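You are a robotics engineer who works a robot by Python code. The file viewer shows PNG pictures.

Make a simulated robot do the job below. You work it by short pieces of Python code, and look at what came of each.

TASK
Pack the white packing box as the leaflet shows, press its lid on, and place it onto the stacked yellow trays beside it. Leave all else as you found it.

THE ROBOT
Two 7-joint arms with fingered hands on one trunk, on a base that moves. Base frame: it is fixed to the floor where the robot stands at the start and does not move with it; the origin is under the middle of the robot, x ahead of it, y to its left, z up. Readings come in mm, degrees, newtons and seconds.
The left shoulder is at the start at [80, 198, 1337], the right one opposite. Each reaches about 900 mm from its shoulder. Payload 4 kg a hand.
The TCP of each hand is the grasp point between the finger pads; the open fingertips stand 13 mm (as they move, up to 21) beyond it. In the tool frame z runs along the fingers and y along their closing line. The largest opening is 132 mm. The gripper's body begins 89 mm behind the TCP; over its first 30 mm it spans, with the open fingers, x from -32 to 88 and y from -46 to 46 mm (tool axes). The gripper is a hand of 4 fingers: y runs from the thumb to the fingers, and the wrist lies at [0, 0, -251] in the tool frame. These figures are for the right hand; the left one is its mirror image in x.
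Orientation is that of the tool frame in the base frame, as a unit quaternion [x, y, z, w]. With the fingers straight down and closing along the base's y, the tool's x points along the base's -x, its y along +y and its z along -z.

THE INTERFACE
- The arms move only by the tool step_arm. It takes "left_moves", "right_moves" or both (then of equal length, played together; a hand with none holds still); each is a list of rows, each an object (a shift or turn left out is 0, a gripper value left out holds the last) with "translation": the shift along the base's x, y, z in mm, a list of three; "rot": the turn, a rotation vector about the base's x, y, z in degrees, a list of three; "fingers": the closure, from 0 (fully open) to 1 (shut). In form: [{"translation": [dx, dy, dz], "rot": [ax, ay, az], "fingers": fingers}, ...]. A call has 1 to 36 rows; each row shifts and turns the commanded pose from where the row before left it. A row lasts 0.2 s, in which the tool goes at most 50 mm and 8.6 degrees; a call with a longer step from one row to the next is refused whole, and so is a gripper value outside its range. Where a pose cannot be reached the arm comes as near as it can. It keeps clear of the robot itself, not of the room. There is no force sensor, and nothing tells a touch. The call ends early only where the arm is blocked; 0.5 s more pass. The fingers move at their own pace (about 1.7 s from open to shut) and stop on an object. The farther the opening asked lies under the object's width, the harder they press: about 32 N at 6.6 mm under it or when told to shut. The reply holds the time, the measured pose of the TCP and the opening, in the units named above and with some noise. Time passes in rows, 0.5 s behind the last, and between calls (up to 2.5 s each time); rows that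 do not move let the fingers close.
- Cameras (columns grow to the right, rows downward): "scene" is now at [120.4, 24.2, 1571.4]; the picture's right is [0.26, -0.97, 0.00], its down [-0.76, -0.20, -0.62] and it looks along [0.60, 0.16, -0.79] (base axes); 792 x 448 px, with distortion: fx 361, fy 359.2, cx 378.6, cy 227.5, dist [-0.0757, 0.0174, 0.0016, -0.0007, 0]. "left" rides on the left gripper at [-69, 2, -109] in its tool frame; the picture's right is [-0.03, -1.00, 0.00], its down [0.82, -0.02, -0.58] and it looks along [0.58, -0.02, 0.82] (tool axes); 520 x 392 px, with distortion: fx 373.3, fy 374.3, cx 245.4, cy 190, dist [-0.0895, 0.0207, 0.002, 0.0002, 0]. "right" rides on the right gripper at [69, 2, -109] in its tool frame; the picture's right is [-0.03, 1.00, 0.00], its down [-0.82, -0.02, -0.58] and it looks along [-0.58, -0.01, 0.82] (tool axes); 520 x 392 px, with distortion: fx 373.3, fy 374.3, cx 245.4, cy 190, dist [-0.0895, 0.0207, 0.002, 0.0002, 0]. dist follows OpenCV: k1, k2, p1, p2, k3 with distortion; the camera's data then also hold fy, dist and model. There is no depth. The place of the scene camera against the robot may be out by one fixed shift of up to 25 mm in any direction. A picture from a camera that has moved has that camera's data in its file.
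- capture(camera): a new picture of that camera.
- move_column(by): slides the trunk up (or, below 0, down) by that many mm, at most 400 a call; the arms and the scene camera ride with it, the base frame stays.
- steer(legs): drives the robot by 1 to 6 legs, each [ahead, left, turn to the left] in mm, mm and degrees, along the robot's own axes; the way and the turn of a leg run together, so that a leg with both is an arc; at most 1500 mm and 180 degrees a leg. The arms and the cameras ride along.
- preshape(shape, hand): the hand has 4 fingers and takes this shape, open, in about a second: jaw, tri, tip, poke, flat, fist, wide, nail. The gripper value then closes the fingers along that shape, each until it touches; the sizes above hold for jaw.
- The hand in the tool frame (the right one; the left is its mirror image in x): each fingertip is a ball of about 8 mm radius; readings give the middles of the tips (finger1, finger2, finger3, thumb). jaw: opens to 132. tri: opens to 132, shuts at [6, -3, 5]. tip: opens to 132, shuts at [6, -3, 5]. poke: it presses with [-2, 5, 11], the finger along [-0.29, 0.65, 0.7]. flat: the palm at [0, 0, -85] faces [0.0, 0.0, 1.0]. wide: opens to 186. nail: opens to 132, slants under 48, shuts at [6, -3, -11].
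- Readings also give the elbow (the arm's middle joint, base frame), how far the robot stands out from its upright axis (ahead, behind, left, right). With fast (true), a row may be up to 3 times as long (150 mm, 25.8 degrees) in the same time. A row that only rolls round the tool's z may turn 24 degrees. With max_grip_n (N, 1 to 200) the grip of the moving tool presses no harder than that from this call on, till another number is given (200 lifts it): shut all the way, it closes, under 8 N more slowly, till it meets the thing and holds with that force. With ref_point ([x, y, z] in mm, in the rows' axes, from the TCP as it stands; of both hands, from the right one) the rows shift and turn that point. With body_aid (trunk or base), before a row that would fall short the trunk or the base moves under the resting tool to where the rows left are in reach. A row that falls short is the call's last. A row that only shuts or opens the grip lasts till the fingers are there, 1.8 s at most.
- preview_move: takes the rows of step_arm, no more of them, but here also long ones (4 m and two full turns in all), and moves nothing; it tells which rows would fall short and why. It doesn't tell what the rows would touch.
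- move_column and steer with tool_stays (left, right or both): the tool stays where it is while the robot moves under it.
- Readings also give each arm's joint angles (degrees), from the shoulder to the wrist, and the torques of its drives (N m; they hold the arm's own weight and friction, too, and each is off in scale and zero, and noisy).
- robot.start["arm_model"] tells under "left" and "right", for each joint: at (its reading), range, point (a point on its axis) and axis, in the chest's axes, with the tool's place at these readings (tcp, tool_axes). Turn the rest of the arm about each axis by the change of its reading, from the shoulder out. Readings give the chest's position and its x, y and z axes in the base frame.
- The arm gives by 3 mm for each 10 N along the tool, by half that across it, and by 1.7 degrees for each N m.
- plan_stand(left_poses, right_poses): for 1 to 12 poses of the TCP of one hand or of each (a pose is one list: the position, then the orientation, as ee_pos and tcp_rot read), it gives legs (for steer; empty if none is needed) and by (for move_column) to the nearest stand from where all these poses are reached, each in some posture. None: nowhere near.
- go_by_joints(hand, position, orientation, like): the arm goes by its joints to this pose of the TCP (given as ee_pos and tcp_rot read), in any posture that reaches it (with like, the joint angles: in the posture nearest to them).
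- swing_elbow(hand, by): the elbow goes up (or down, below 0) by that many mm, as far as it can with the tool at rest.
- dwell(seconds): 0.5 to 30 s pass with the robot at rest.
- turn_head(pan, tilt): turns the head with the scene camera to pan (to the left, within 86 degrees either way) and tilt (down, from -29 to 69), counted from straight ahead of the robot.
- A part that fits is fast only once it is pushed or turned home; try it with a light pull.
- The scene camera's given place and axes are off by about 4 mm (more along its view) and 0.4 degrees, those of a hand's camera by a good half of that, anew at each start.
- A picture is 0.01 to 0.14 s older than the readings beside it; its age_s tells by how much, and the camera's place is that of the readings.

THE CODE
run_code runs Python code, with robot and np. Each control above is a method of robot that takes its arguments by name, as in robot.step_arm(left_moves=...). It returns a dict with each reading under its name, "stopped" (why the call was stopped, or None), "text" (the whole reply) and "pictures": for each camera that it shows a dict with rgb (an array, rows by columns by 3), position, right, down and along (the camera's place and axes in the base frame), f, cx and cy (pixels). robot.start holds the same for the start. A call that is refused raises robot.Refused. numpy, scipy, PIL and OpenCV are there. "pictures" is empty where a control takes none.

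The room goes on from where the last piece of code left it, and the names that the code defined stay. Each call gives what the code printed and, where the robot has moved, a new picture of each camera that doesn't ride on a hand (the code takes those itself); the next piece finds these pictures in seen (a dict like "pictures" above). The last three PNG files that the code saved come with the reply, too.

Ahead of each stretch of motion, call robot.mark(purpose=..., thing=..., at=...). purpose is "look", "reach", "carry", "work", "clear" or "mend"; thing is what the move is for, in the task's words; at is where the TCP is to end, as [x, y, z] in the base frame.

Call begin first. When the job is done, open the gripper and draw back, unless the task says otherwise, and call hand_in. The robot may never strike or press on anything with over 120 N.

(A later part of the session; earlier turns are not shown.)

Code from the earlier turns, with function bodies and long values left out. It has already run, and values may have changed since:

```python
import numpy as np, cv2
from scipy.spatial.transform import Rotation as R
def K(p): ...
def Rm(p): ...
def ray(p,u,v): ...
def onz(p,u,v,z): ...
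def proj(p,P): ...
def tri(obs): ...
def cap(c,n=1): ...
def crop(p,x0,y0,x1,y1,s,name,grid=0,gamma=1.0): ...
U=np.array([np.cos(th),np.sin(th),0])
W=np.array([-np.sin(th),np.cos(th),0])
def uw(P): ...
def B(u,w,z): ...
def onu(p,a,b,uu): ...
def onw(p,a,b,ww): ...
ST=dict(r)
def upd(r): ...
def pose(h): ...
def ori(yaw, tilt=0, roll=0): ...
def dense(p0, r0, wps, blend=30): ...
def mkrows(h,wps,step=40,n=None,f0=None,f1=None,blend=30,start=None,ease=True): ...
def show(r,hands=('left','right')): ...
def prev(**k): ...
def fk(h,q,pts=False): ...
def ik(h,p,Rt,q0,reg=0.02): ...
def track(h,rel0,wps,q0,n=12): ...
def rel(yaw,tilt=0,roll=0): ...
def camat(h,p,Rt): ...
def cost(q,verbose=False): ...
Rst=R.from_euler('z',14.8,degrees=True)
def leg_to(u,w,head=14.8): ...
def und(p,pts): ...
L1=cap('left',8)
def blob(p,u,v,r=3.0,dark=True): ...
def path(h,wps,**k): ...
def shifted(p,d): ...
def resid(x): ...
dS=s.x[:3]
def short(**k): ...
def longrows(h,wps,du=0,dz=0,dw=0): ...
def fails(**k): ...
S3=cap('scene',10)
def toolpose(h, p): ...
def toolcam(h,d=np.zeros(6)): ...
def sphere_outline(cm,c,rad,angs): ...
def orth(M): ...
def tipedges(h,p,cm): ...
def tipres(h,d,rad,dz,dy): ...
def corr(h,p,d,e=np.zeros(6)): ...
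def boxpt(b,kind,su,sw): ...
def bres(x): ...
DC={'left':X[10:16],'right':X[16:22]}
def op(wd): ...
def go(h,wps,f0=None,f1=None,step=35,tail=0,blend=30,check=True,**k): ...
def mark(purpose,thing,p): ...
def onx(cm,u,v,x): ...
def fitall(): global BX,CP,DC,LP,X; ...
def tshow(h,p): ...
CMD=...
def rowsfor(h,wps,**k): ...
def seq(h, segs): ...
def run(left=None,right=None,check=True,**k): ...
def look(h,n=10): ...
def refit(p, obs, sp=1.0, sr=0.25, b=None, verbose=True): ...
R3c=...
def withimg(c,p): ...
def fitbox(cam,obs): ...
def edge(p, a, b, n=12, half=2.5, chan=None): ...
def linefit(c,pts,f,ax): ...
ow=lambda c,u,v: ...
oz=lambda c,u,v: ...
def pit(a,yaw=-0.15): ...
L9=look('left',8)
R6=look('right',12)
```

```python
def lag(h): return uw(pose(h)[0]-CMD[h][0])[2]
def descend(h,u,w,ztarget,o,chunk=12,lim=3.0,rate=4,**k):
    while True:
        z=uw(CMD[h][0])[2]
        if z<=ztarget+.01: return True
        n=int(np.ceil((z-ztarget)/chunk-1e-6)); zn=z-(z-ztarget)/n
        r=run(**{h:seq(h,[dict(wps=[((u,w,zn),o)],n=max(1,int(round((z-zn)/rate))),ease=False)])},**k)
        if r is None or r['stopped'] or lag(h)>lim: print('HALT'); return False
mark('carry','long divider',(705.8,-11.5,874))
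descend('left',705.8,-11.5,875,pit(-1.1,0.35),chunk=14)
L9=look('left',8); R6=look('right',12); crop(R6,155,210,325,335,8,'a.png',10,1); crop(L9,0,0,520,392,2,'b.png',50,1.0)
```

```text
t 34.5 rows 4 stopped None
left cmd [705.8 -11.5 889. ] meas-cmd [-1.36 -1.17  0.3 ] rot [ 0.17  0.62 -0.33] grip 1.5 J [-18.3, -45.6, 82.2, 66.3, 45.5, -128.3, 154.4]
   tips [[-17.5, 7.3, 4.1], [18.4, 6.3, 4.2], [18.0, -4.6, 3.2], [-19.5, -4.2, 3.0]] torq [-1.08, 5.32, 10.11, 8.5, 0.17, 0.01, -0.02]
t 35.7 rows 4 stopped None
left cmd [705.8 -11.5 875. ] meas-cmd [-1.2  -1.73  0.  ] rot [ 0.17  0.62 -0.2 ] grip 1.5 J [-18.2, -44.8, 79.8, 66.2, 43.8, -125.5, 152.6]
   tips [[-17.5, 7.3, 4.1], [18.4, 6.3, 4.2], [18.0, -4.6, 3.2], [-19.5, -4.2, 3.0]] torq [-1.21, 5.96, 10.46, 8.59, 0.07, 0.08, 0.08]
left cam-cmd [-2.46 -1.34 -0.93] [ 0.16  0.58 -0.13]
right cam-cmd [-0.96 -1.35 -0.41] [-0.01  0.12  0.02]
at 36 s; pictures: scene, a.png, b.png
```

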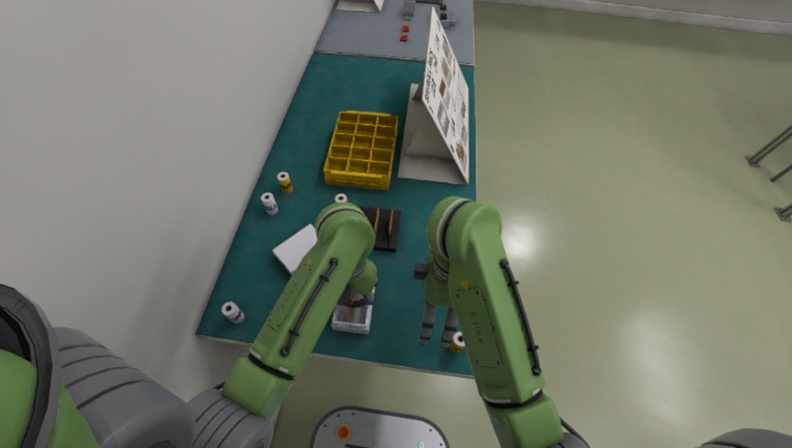

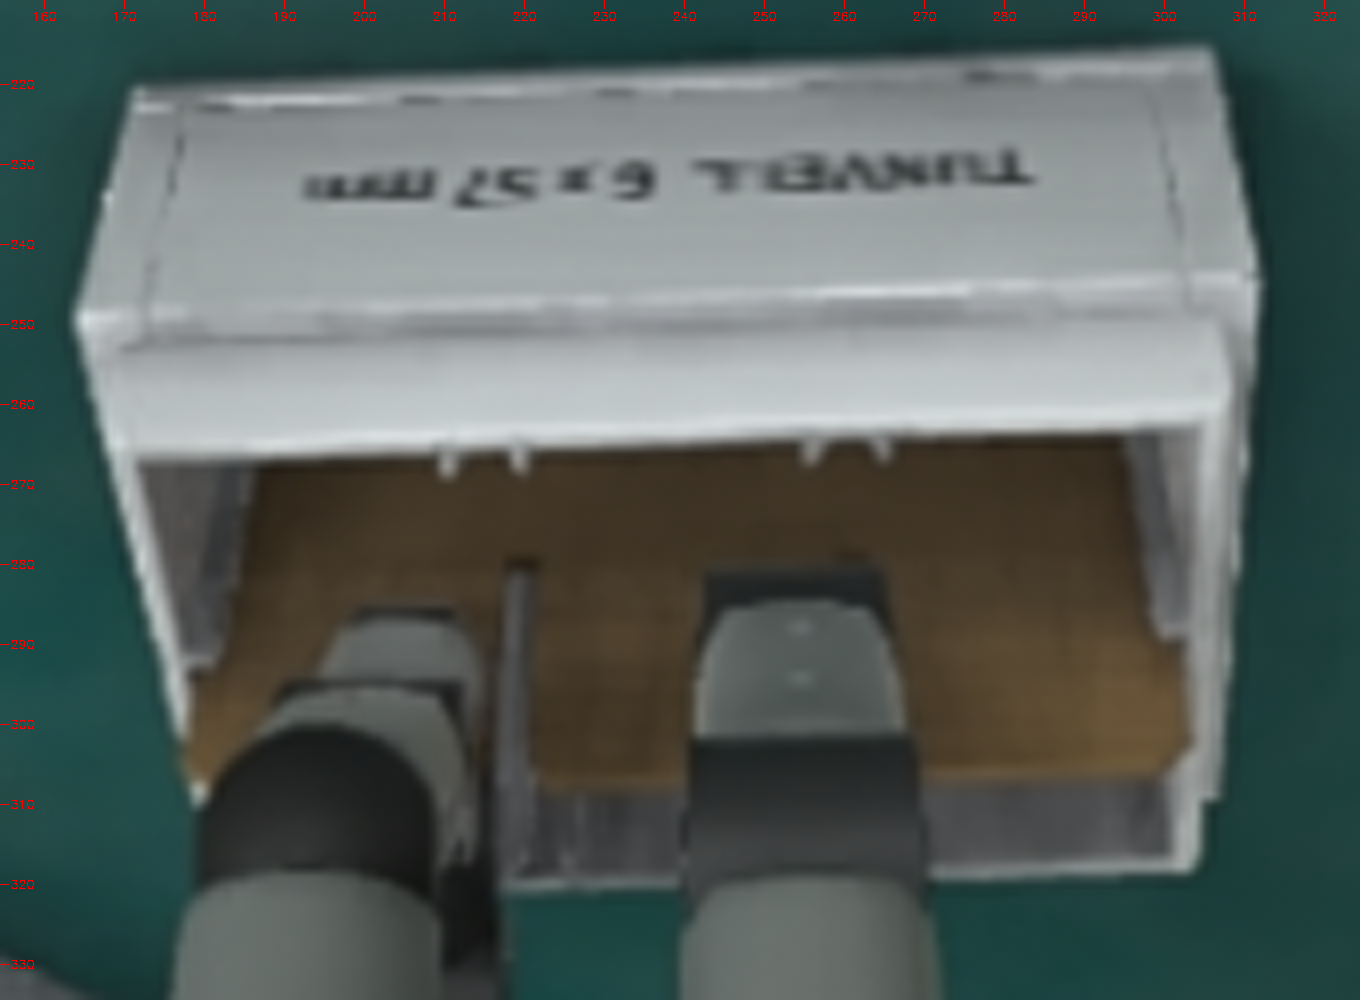

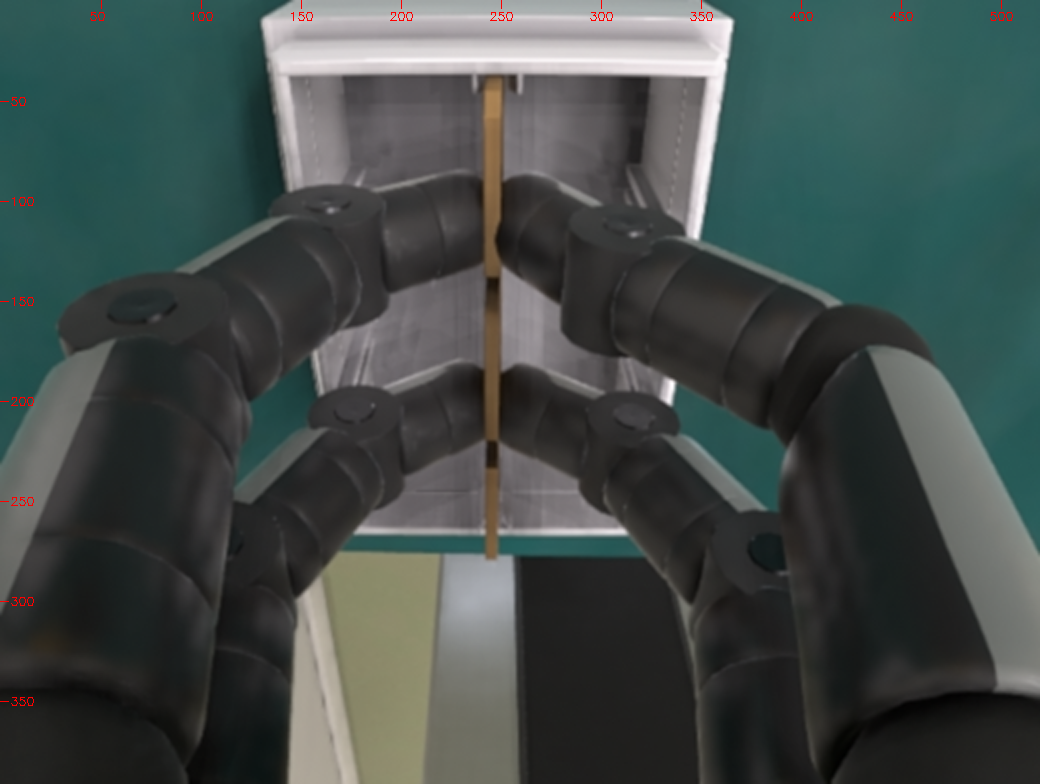

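```python
mark('work','long divider',(705.5,-11.7,871))
r=run(left=seq('left',[dict(wps=[((705.6,-11.5,867.5),pit(-1.0,0.35))],n=3,ease=False)]))
R7=look('right',12); crop(R7,155,210,325,335,8,'a.png',10,1)
```

```text
t 36.6 rows 3 stopped None
left cmd [705.6 -11.5 867.5] meas-cmd [-1.43 -0.99  5.6 ] rot [ 0.23  0.05 -0.09] grip 1.6 J [-18.3, -44.4, 79.1, 66.2, 43.1, -124.5, 152.1]
   tips [[-17.5, 7.3, 4.1], [18.4, 6.3, 4.2], [18.0, -4.6, 3.2], [-19.5, -4.2, 3.0]] torq [-1.4, 3.44, 6.4, 4.62, 0.3, 0.22, 0.03]
right cam-cmd [-1.55 -0.4   0.39] [-0.02 -0.04  0.04]
at 37 s; pictures: scene, a.png
```

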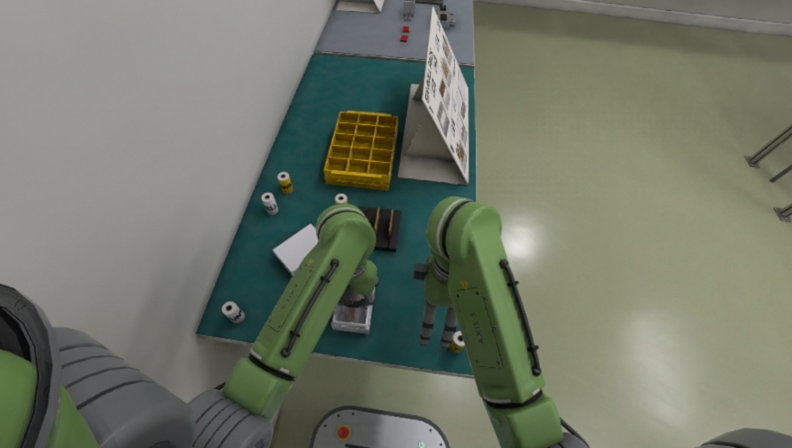

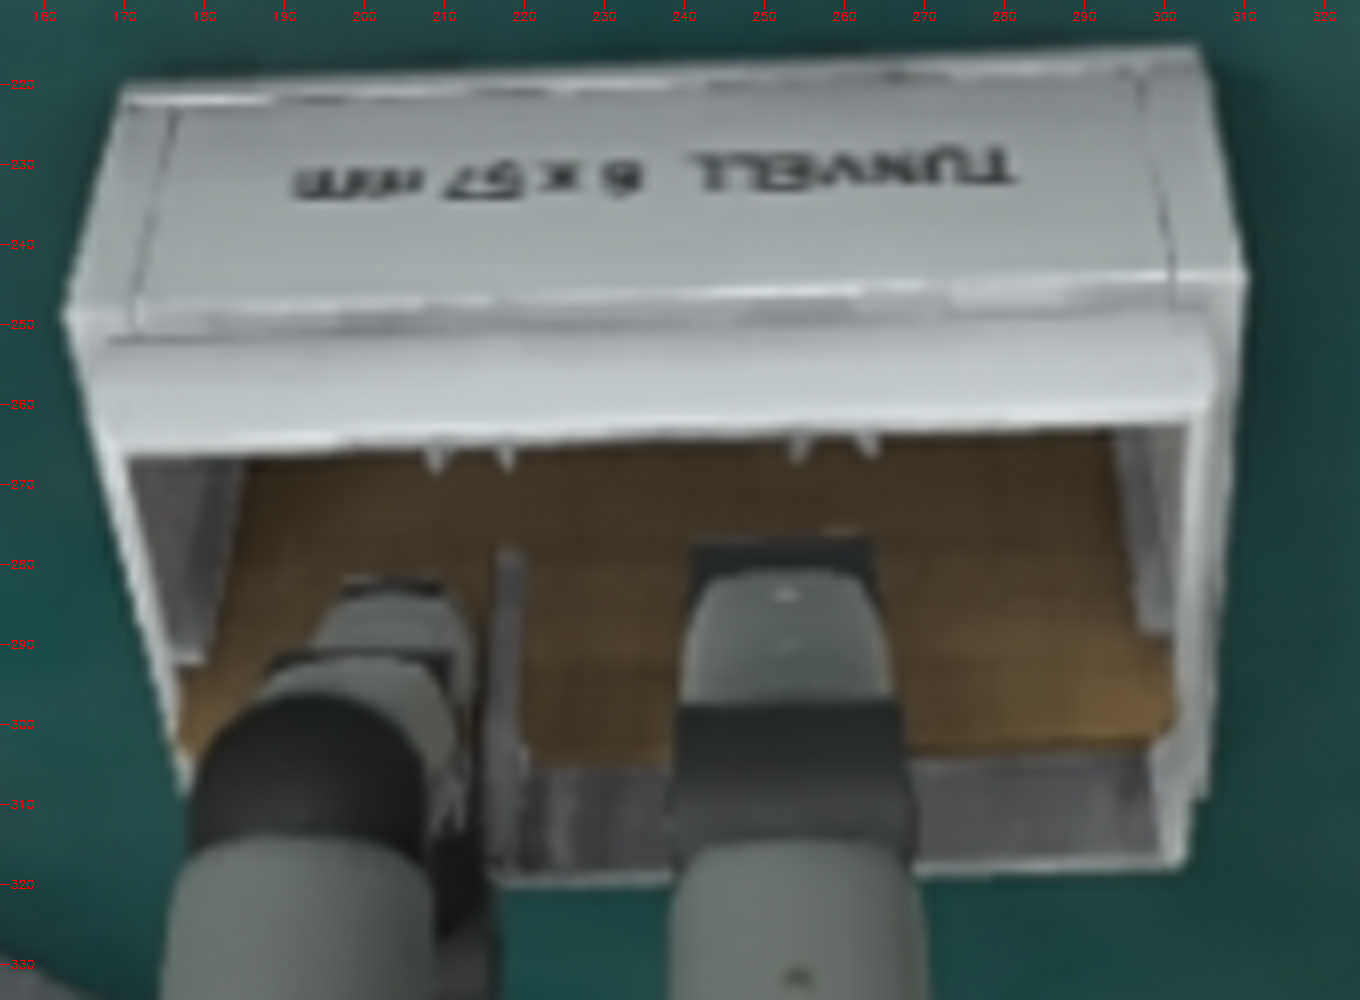

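```python
mark('clear','long divider',(712,-5,920))
r=run(left=seq('left',[dict(wps=[((705.2,-11.8,872.5),pit(-0.8,0.35))],n=1),[{'fingers':op(18)}],dict(wps=[((705.2,-11.8,895),pit(-0.5,0.3)),((725,15,920),ori(-10))],step=16,blend=10)]))
R8=look('right',16); crop(R8,155,210,325,335,8,'a.png',10,1)
L1c=corr('left',L1,DC['left'])
print('table corner',uw(onz(L1c,64,159,821.6)),uw(onz(L1c,21,0,821.6)),'w2',uw(onz(L1c,*blob(L1,127,141,13),878.6)))
S3c=shifted(S3,Rst.apply(dS)); print([uw(onz(S3c,u,v,821.6)) for u,v in [(196.5,333),(312,54)]], [uw(onz(S3c,*blob(S3,u,v,3.2),878.6)) for u,v in [(283,177),(266.5,198)]])
```

```text
t 39.6 rows 10 stopped None
left cmd [725.  15. 920.] meas-cmd [-0.92 -0.28 -0.5 ] rot [-0.09  0.14  0.01] grip 18.8 J [-12.3, -43.0, 86.0, 64.4, 52.1, -137.3, 144.4]
   tips [[-18.4, 17.2, 5.2], [17.3, 16.6, 5.2], [18.2, -16.9, 5.3], [-19.2, -17.2, 5.3]] torq [-1.46, 7.47, 10.8, 7.67, 0.15, -0.12, 0.1]
right cam-cmd [-0.69  0.22  0.02] [ 0.01 -0.    0.07]
table corner [586.4  312.28 821.6 ] [714.21 312.21 821.6 ] w2 [635.6  233.85 878.6 ]
[array([592.41, 310.16, 821.6 ]), array([1619.24,  307.5 ,  821.6 ])] [array([992.18, 219.45, 878.6 ]), array([922.33, 239.21, 878.6 ])]
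at 40 s; pictures: scene, a.png
```

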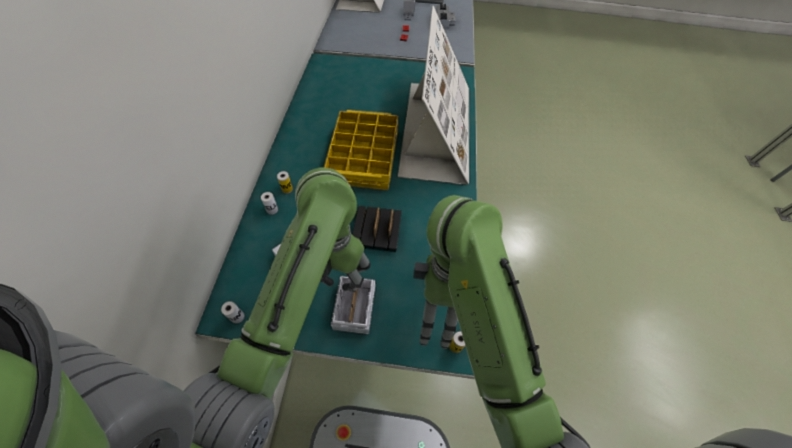

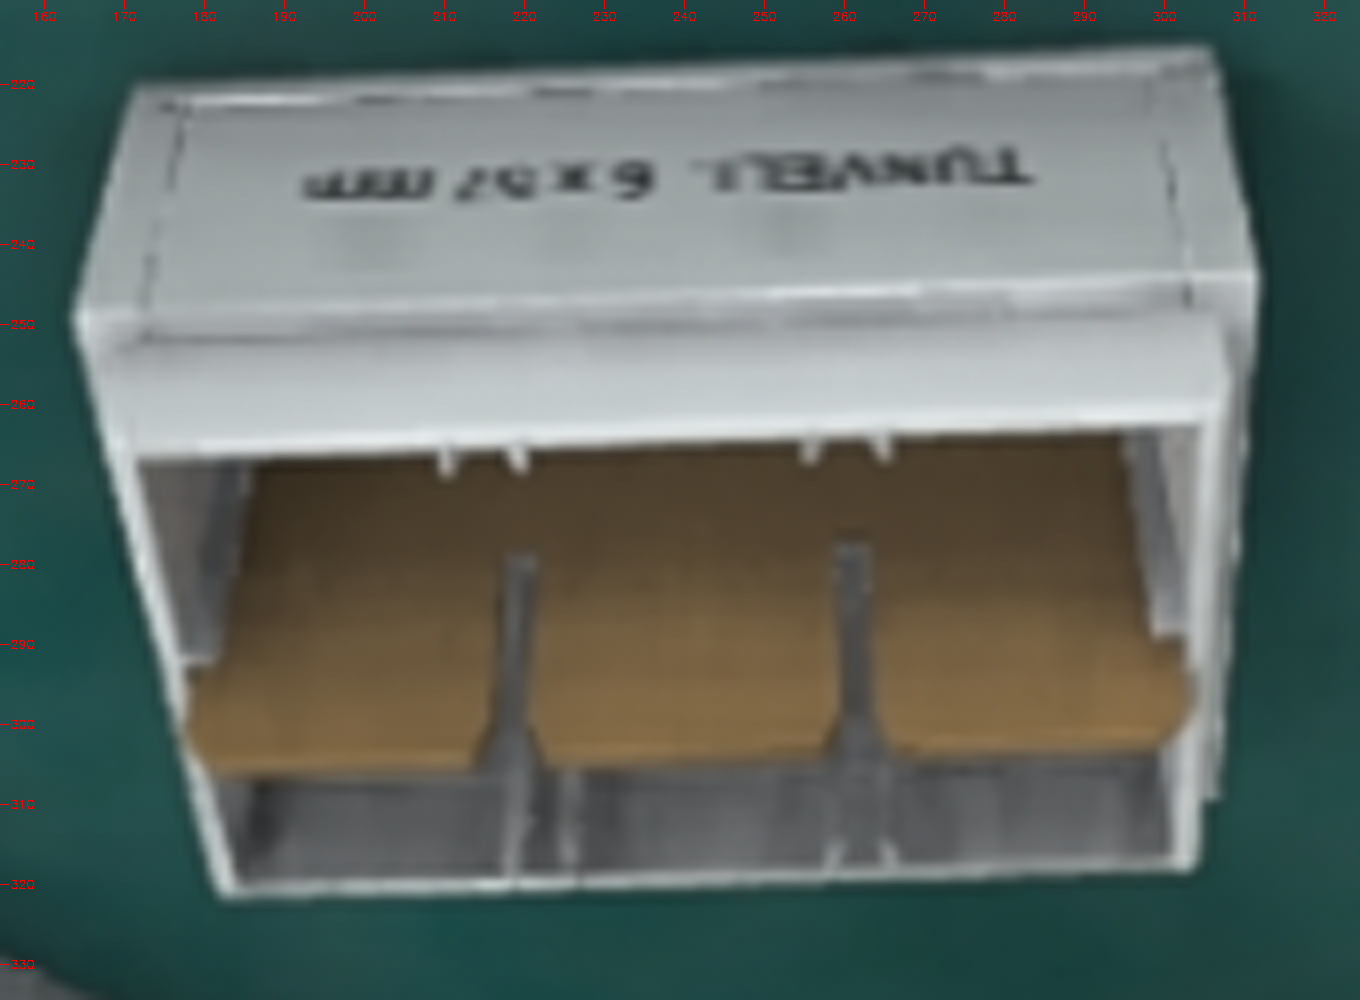

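```python
R8c=withimg(R3c,R8)
BX=fitbox(R8c,[('f',1,-1,171.4,219.9),('f',-1,-1,306.1,215.1),('s',1,-1,163.6,248.3),('s',-1,-1,312,243.3),('r',1,-1,171.4,267.1),('r',-1,-1,304.5,262.5),('r',1,1,184,320.2),('r',-1,1,301.4,316.5)])
print([uw(onw(R8c,u,v,BX[1]+1.5)) for u,v in [(190,306.3),(240,305.2),(290,303.3)]],[uw(onw(R8c,u,v,BX[1]-1.5)) for u,v in [(218.8,294),(261.5,293)]])
CMD['right']=(CMD['right'][0]+B(-0.9,-1.0,0),R.from_rotvec(np.radians(0.1)*W)*CMD['right'][1])
CMD['left']=(CMD['left'][0]+B(-1.0,-0.5,-0.2),R.from_rotvec(np.radians(0.25)*W)*CMD['left'][1])
mark('reach','short divider',(900.5,-30.8,897))
rr=seq('right',[dict(wps=[((880,-45,925),ori(5)),((900.5,-30.8,897),ori(0.35))],n=14,f0=0,f1=op(28),blend=25)])
lr=seq('left',[dict(wps=[((800,138,945),ori(18))],n=8,f0=op(18),f1=0.0)])
r=run(left=lr,right=rr)
R9=look('right',10); L10=look('left',10); crop(R9,0,0,520,392,3,'a.png',50,0.8); crop(L10,0,0,520,392,2,'b.png',50,1)
```

```text
box [696.92 -12.3    1.34] res [-0.2  0.3 -0.1  0.1  0.5 -0.  -0.4 -0.1  0.3 -0.  -0.2  0.3  0.6 -0.7
 -0.5 -0.2]
[array([734.63, -10.8 , 876.88]), array([696.93, -10.8 , 876.34]), array([659.32, -10.8 , 875.38])] [array([713.17, -13.8 , 867.97]), array([680.51, -13.8 , 867.6 ])]
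t 43.6 rows 14 stopped None
left cmd [800. 138. 945.] meas-cmd [-0.93 -0.77 -1.3 ] rot [ 0.11  0.23 -0.17] grip 131.8 J [7.6, -23.9, 86.1, 45.8, 52.5, -138.2, 152.9]
   tips [[-17.3, 74.6, 5.1], [16.8, 73.6, 4.8], [18.9, -74.3, 4.5], [-19.4, -74.5, 5.3]] torq [-1.01, 9.94, 12.13, 8.47, 0.1, -0.04, 0.05]
right cmd [900.5 -30.8 897. ] meas-cmd [ 1.12  0.69 -0.3 ] rot [-0.1   0.13  0.02] grip 28.2 J [-29.4, 39.2, 14.5, 45.6, 137.1, 123.4, 76.0]
   tips [[18.1, 21.0, 5.5], [-17.6, 20.6, 4.8], [-17.6, -20.6, 5.3], [17.5, -22.5, 5.0]] torq [0.89, 27.09, 13.91, 5.55, 0.0, 0.01, 0.15]
right cam-cmd [-0.19  0.67 -0.4 ] [0.   0.16 0.03]
left cam-cmd [-0.16  0.22 -0.89] [-0.04  0.17 -0.16]
at 44 s; pictures: scene, a.png, b.png
```

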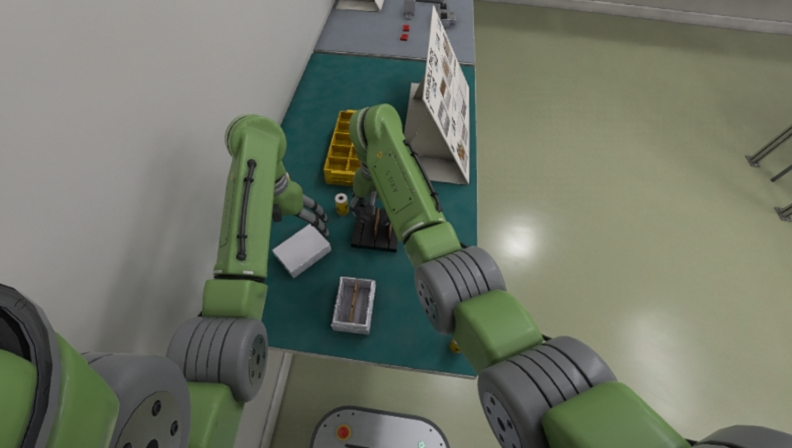

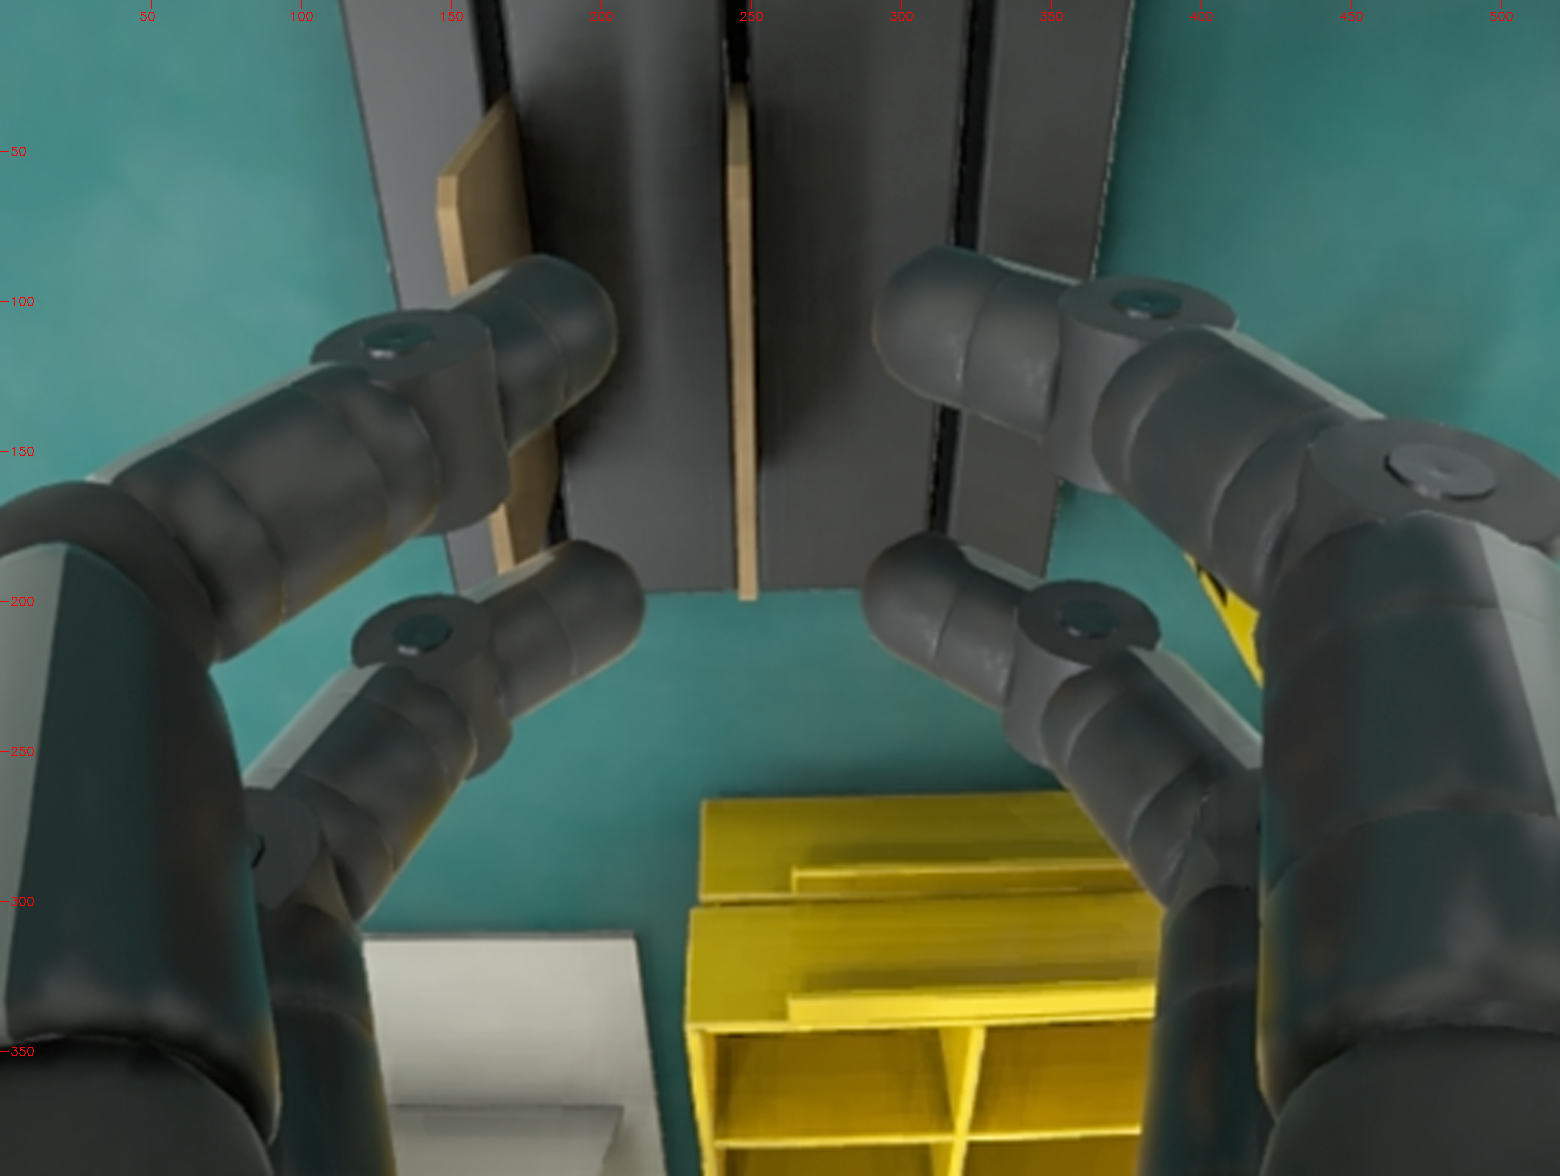

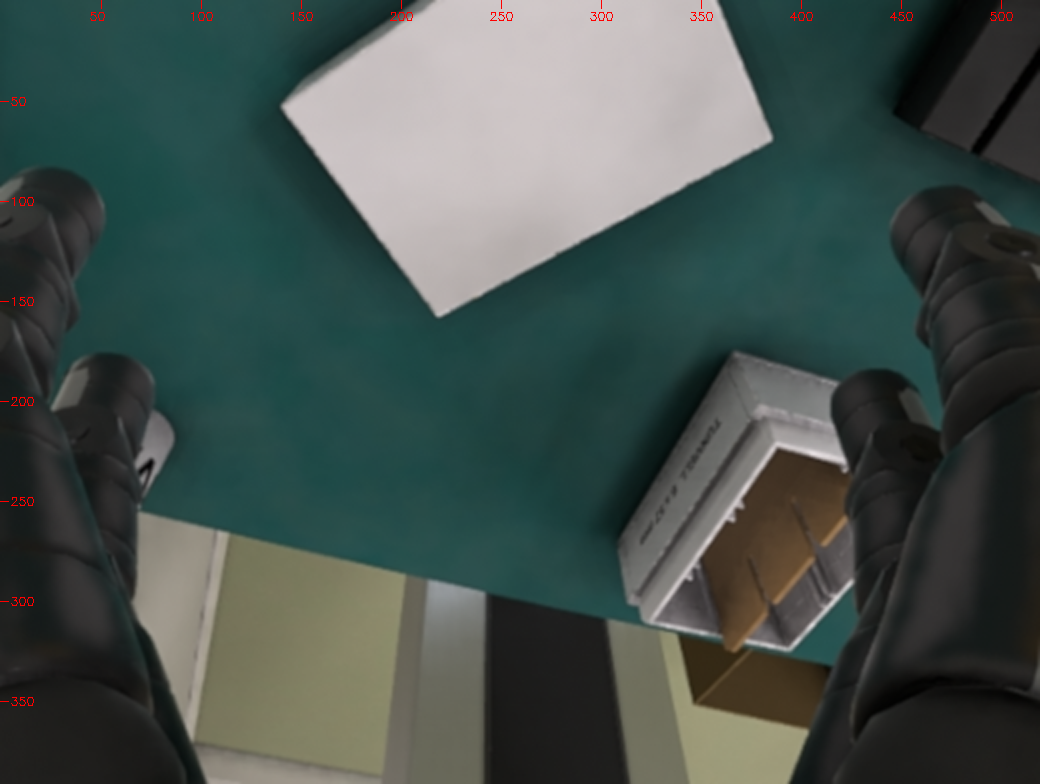

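```python
def strip(p,v,u0,half=7):
    # centre of a cardboard-coloured strip in picture row v
    a=p['rgb'][v-1:v+2,int(u0)-half:int(u0)+half+1].astype(float).mean(0); s=np.clip(a[:,0]-a[:,2],0,None); s=np.clip(s-.15*s.max(),0,None)
    return int(u0)-half+(s@np.arange(len(s)))/s.sum()
print([uw(onz(R9,strip(R9,v,247),v,876)) for v in (75,110,150,195)], uw(onz(R9,248.8,199.5,876)), uw(onz(R9,245.5,55,873)),uw(onz(R9,148.5,58.5,873)),uw(onz(R9,148.5,68,876)))
print('tray',uw(onz(R9,233.3,266.5,821.6)),[uw(onu(R9,u,v,1028)) for u,v in [(233.3,266.5),(232.5,298),(228.5,342)]])
crop(R9,200,10,300,210,6,'a.png',10,.8)
```

```text
[array([876.93, -31.44, 876.  ]), array([890.04, -31.37, 876.  ]), array([906.82, -31.3 , 876.  ]), array([928.62, -31.35, 876.  ])] [931.01 -31.32 876.  ] [870.81 -31.47 873.  ] [871.01 -65.46 873.  ] [873.46 -65.19 876.  ]
tray [1030.24  -43.4   821.6 ] [array([1028.  ,  -43.25,  823.7 ]), array([1028.  ,  -43.08,  850.81]), array([1028.  ,  -44.56,  882.14])]
at 44 s; pictures: a.png
```

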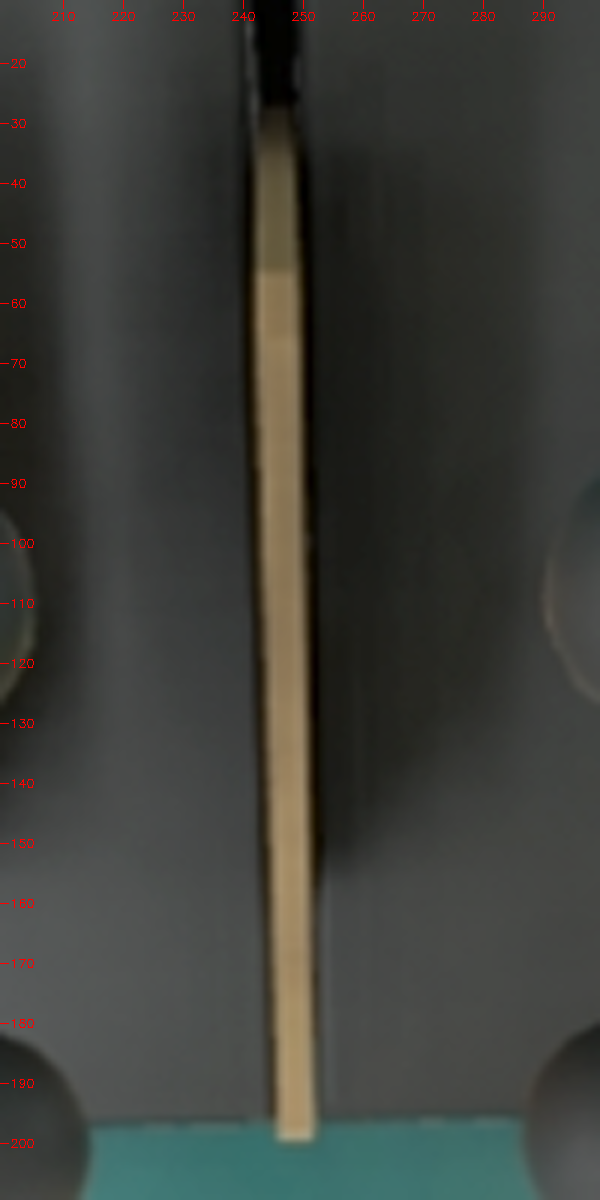

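```python
def boxuw(a,b):
    t=np.radians(BX[2]); return BX[0]+a*np.cos(t)-b*np.sin(t),BX[1]+a*np.sin(t)+b*np.cos(t)
def boxori(yaw,ru=0,rw=0):
    Q=R.from_euler('z',BX[2],degrees=True); return R.from_rotvec(np.radians(Q.apply(ru*U+rw*W)))*ori(yaw+BX[2])
mark('reach','short divider',(902,-31.3,875.3))
r=run(right=seq('right',[dict(wps=[((902,-31.3,875.3),ori(0.2))],step=7,f1=0.89),[{'fingers':1.0}]]))
R10=look('right',8); crop(R10,0,0,520,392,2,'a.png',50,0.8)
if ST['right_grip_width']<4:
    hv=boxuw(16.5,-3.8)+(936,)
    mark('carry','short divider',hv)
    r=run(right=seq('right',[dict(wps=[((902,-31.3,940),ori(0.2)),((745,-20,944),boxori(80,5)),(hv,boxori(90,6))],step=34,blend=25)]))
    R11=look('right',12); L11=look('left',12); crop(R11,120,0,380,260,5,'b.png',10,1); crop(L11,290,160,450,392,6,'c.png',10,1)
```

```text
t 46.1 rows 7 stopped None
right cmd [902.  -31.3 875.3] meas-cmd [ 1.27  1.58 -0.2 ] rot [-0.1   0.13  0.17] grip 0.0 J [-29.3, 41.0, 10.8, 43.7, 140.4, 117.7, 79.2]
   tips [[18.1, 7.1, 4.3], [-18.3, 5.7, 5.1], [-18.4, -6.7, 4.3], [17.4, -6.6, 4.0]] torq [0.78, 27.67, 13.75, 5.43, 0.04, -0.02, 0.18]
right cam-cmd [ 0.09  2.06 -0.4 ] [0.   0.16 0.19]
t 50.6 rows 20 stopped None
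right cmd [713.51 -15.71 936.  ] meas-cmd [2.34 1.99 1.2 ] rot [-0.2  -0.09 -0.02] grip 0.0 J [-40.9, -10.4, 59.7, 66.0, 126.8, 145.3, -16.7]
   tips [[18.4, 6.1, 4.0], [-18.3, 5.8, 3.8], [-18.4, -6.7, 4.3], [17.9, -5.2, 4.1]] torq [1.07, 14.9, 13.57, 5.21, -0.02, 0.07, 0.11]
right cam-cmd [0.84 2.36 0.35] [-0.26  0.11 -0.03]
left cam-cmd [-0.1   0.12 -0.88] [-0.03  0.18 -0.17]
at 51 s; pictures: scene, a.png, b.png, c.png
```

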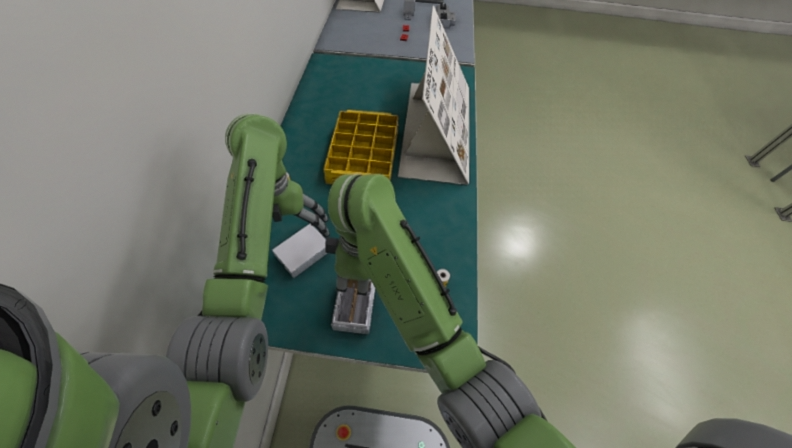

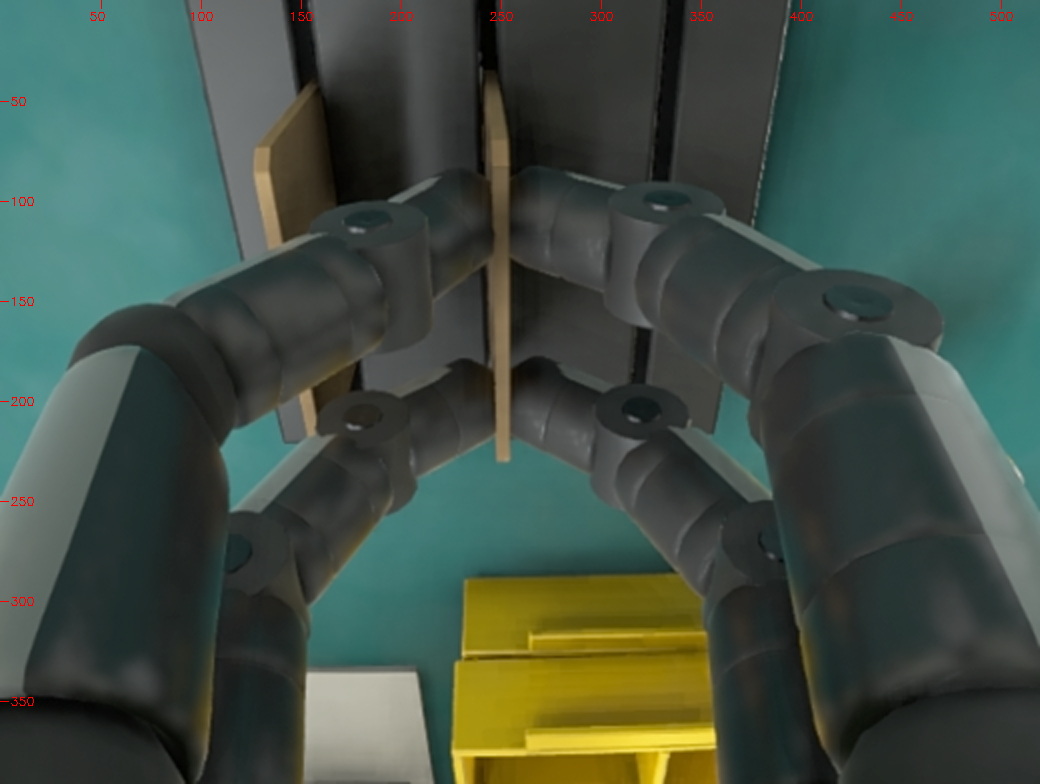

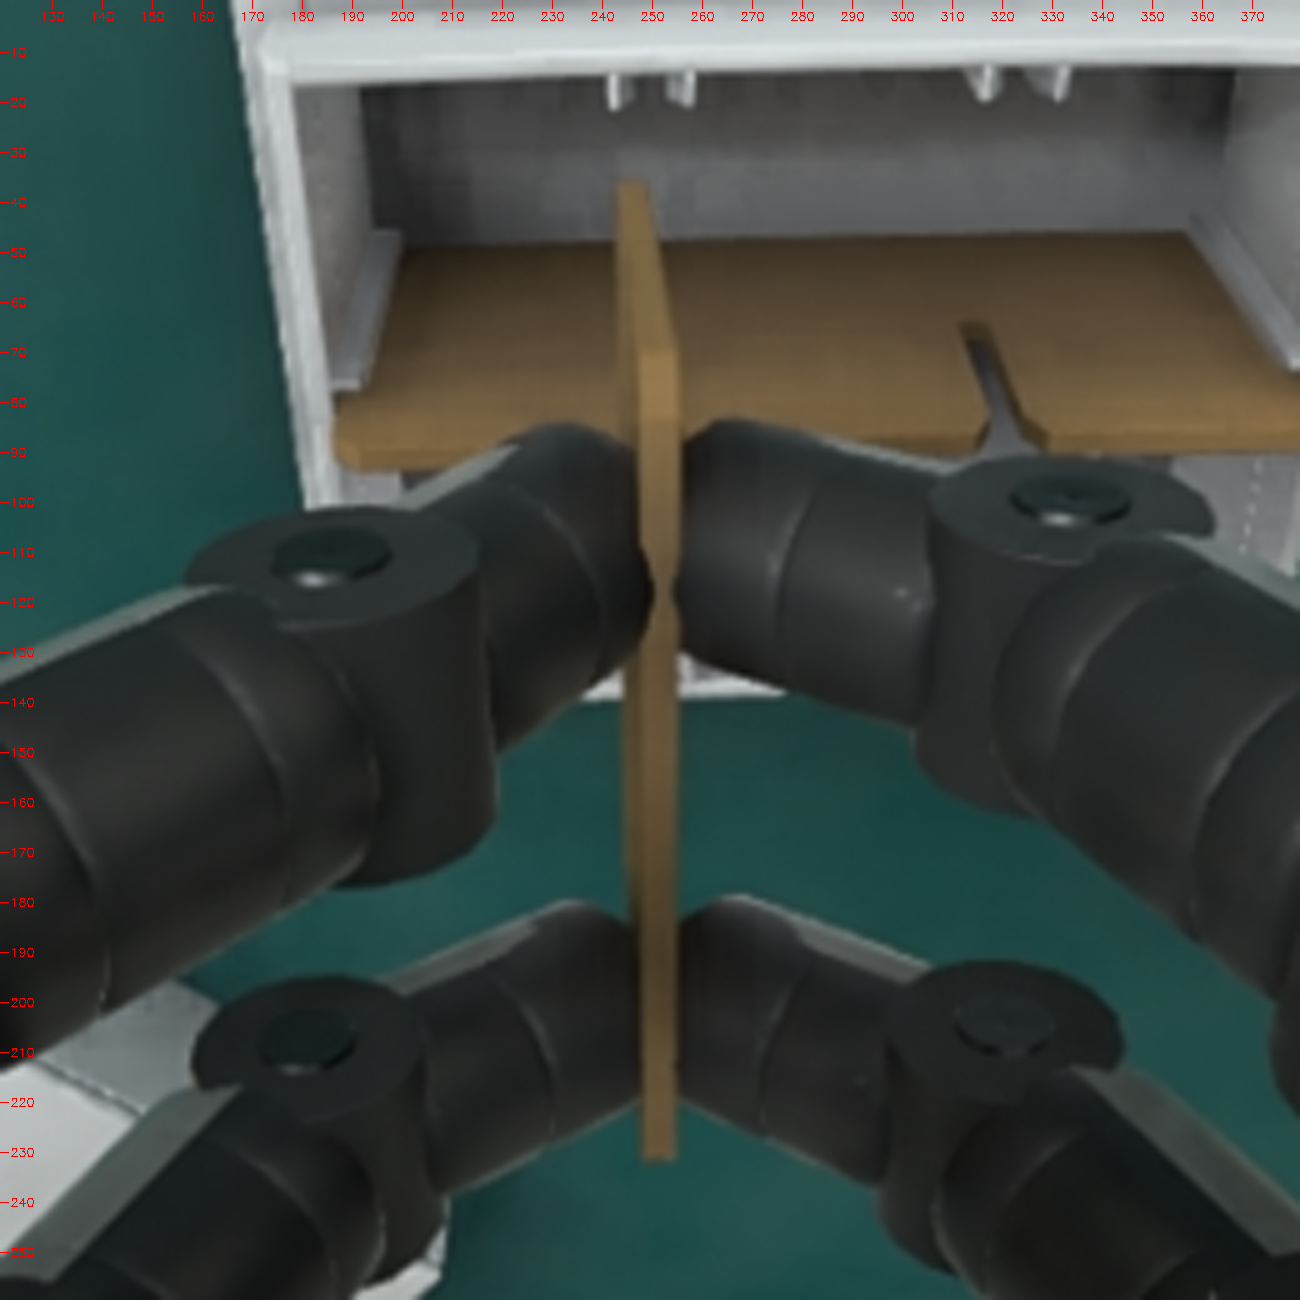

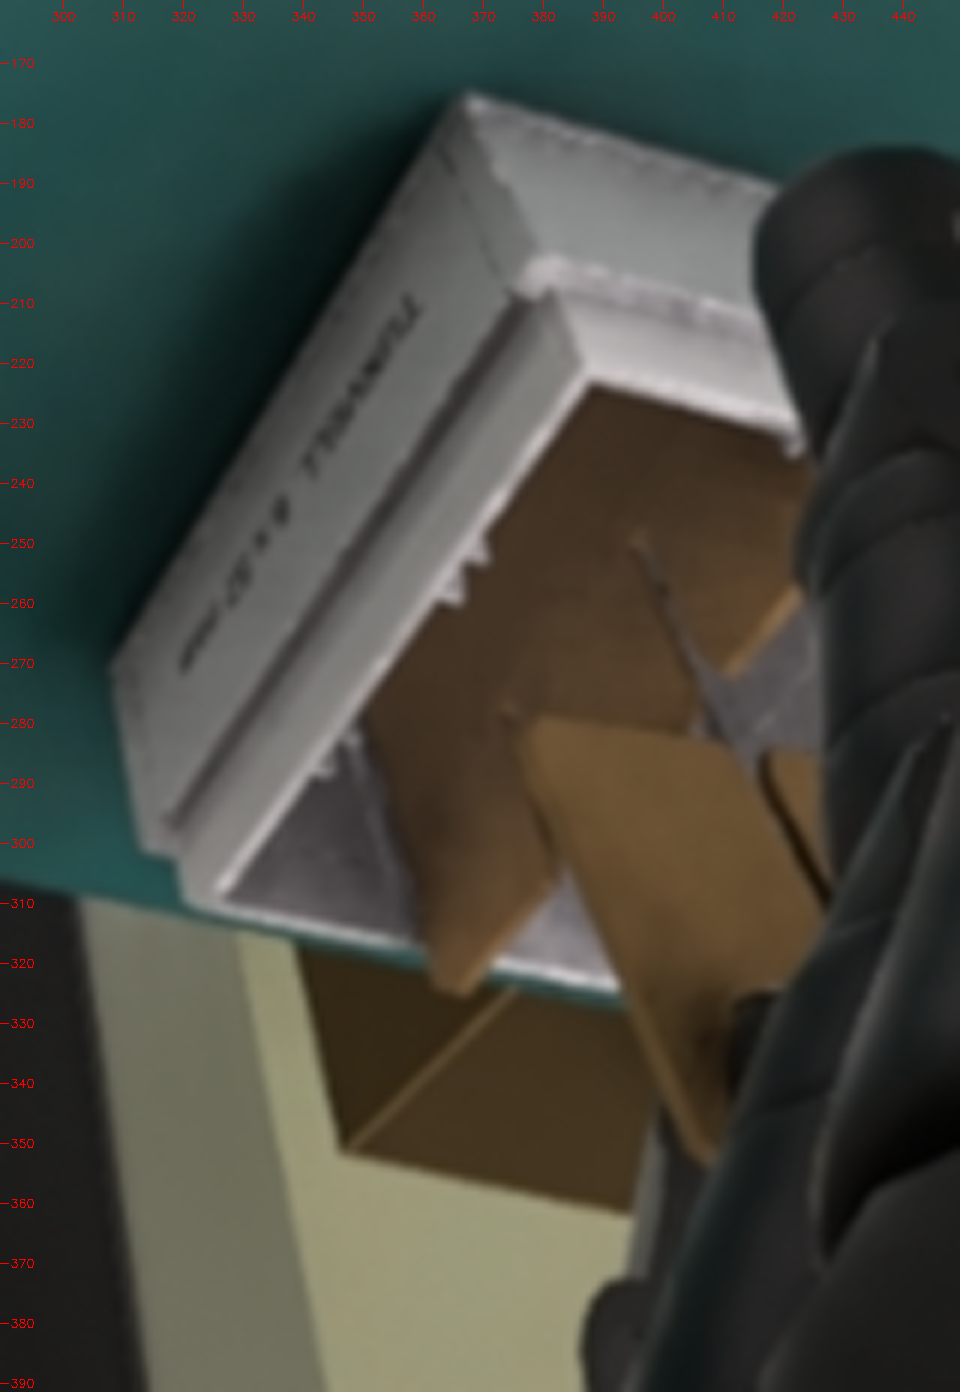

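```python
def tolocal(P):
    P=uw(P); t=np.radians(BX[2]); d=P[:2]-BX[:2]; return np.array([d[0]*np.cos(t)+d[1]*np.sin(t),-d[0]*np.sin(t)+d[1]*np.cos(t),P[2]])
cm=toolcam('right',DC['right'])
print('top (tool)',[onz(cm,u,v,-1) for u,v in [(251.5,82.5),(251.3,231.5)]],onz(cm,251.1,69.5,2),'bottom',onz(cm,245.7,35.9,47),onx(cm,245.7,35.9,31))
zr=BX[3]+BX[9]
print('box (cmd frame, local)',[tolocal(onz(R11,u,v,zr)) for u,v in [(177.7,16.7),(242.3,14.4),(257.3,14.0),(316.5,13),(331.5,12.7),(378,13),(255,139)]])
print('long top',[tolocal(onz(R11,u,v,876)) for u,v in [(192,93),(340,89.6),(322,88)]])
cp,cq=CMD['right']
print('corner local',tolocal(cp+cq.apply(onz(cm,245.7,35.9,47))))
L11c=refit(L11,[('f',1,1,367,174.5),('s',1,1,379,202),('f',-1,1,307.3,270.5),('s',-1,1,313,301),('r',1,1,387.5,223),('r',-1,1,326.5,309)])
def onplane(p,u,v,P0,n):
    o,d=ray(p,u,v); return o+d*((P0-o)@n)/(d@n)
print('from left',[tolocal(onu(L11c,u,v,717.3)) for u,v in [(375.3,283),(378,278.3),(413,284),(417.5,285)]])
```

```text
top (tool) [array([28.48,  1.22, -1.  ]), array([-29.17,   0.1 ,  -1.  ])] [31.4  1.2  2. ] bottom [30.99 -0.36 47.  ] [31.   -0.36 46.94]
box (cmd frame, local) [array([ 46.41, -32.58, 866.45]), array([ 18.19, -32.54, 866.45]), array([ 11.67, -32.53, 866.45]), array([-14.07, -32.46, 866.45]), array([-20.62, -32.52, 866.45]), array([-41.14, -32.29, 866.45]), array([ 13.41,  32.4 , 866.45])]
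long top [array([ 42.72,  -0.54, 876.  ]), array([-26.43,  -0.49, 876.  ]), array([-17.89,  -1.44, 876.  ])]
corner local [ 16.86 -29.7  886.02]
refit [ 0.89  0.91 -0.01] [ 0.12  0.15 -0.06] res px [-0.5  0.3  0.1 -0.8  0.4  0.5 -0.3 -0.8  1.1 -0.1 -0.3  0.6]
from left [array([ 21.21,  35.49, 896.56]), array([ 21.13,  31.91, 891.7 ]), array([ 20.46,   3.32, 888.82]), array([ 20.37,  -0.43, 888.7 ])]
at 51 s; pictures: none, as the robot has not moved
```

```python
def bp(a,b,z): return boxuw(a,b)+(z,)
mark('carry','short divider',bp(15.6,-3,874))
r=run(right=seq('right',[dict(wps=[(bp(15.6,-4.8,931),boxori(90.9,6,1.8))],n=2),dict(wps=[(bp(15.6,-4.8,920),boxori(90.9,6,1.8))],n=3,ease=False)]))
R12=look('right',12); L12=look('left',12); crop(R12,120,0,380,260,5,'b.png',10,1); crop(L12,290,160,450,392,6,'c.png',10,1)
```

```text
t 51.9 rows 5 stopped None
right cmd [712.63 -16.73 920.  ] meas-cmd [-0.97  0.09 -0.8 ] rot [-0.07 -0.29 -0.2 ] grip 0.0 J [-40.3, -9.8, 56.9, 66.1, 129.4, 143.3, -16.2]
   tips [[18.4, 6.1, 4.0], [-18.3, 5.8, 3.8], [-18.4, -6.7, 4.3], [17.9, -5.2, 4.1]] torq [0.98, 15.14, 13.72, 5.71, 0.17, -0.07, 0.18]
right cam-cmd [ 0.68  0.   -0.14] [ 0.02 -0.16 -0.21]
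left cam-cmd [-0.2   0.06 -0.9 ] [-0.03  0.17 -0.16]
at 52 s; pictures: scene, b.png, c.png
```

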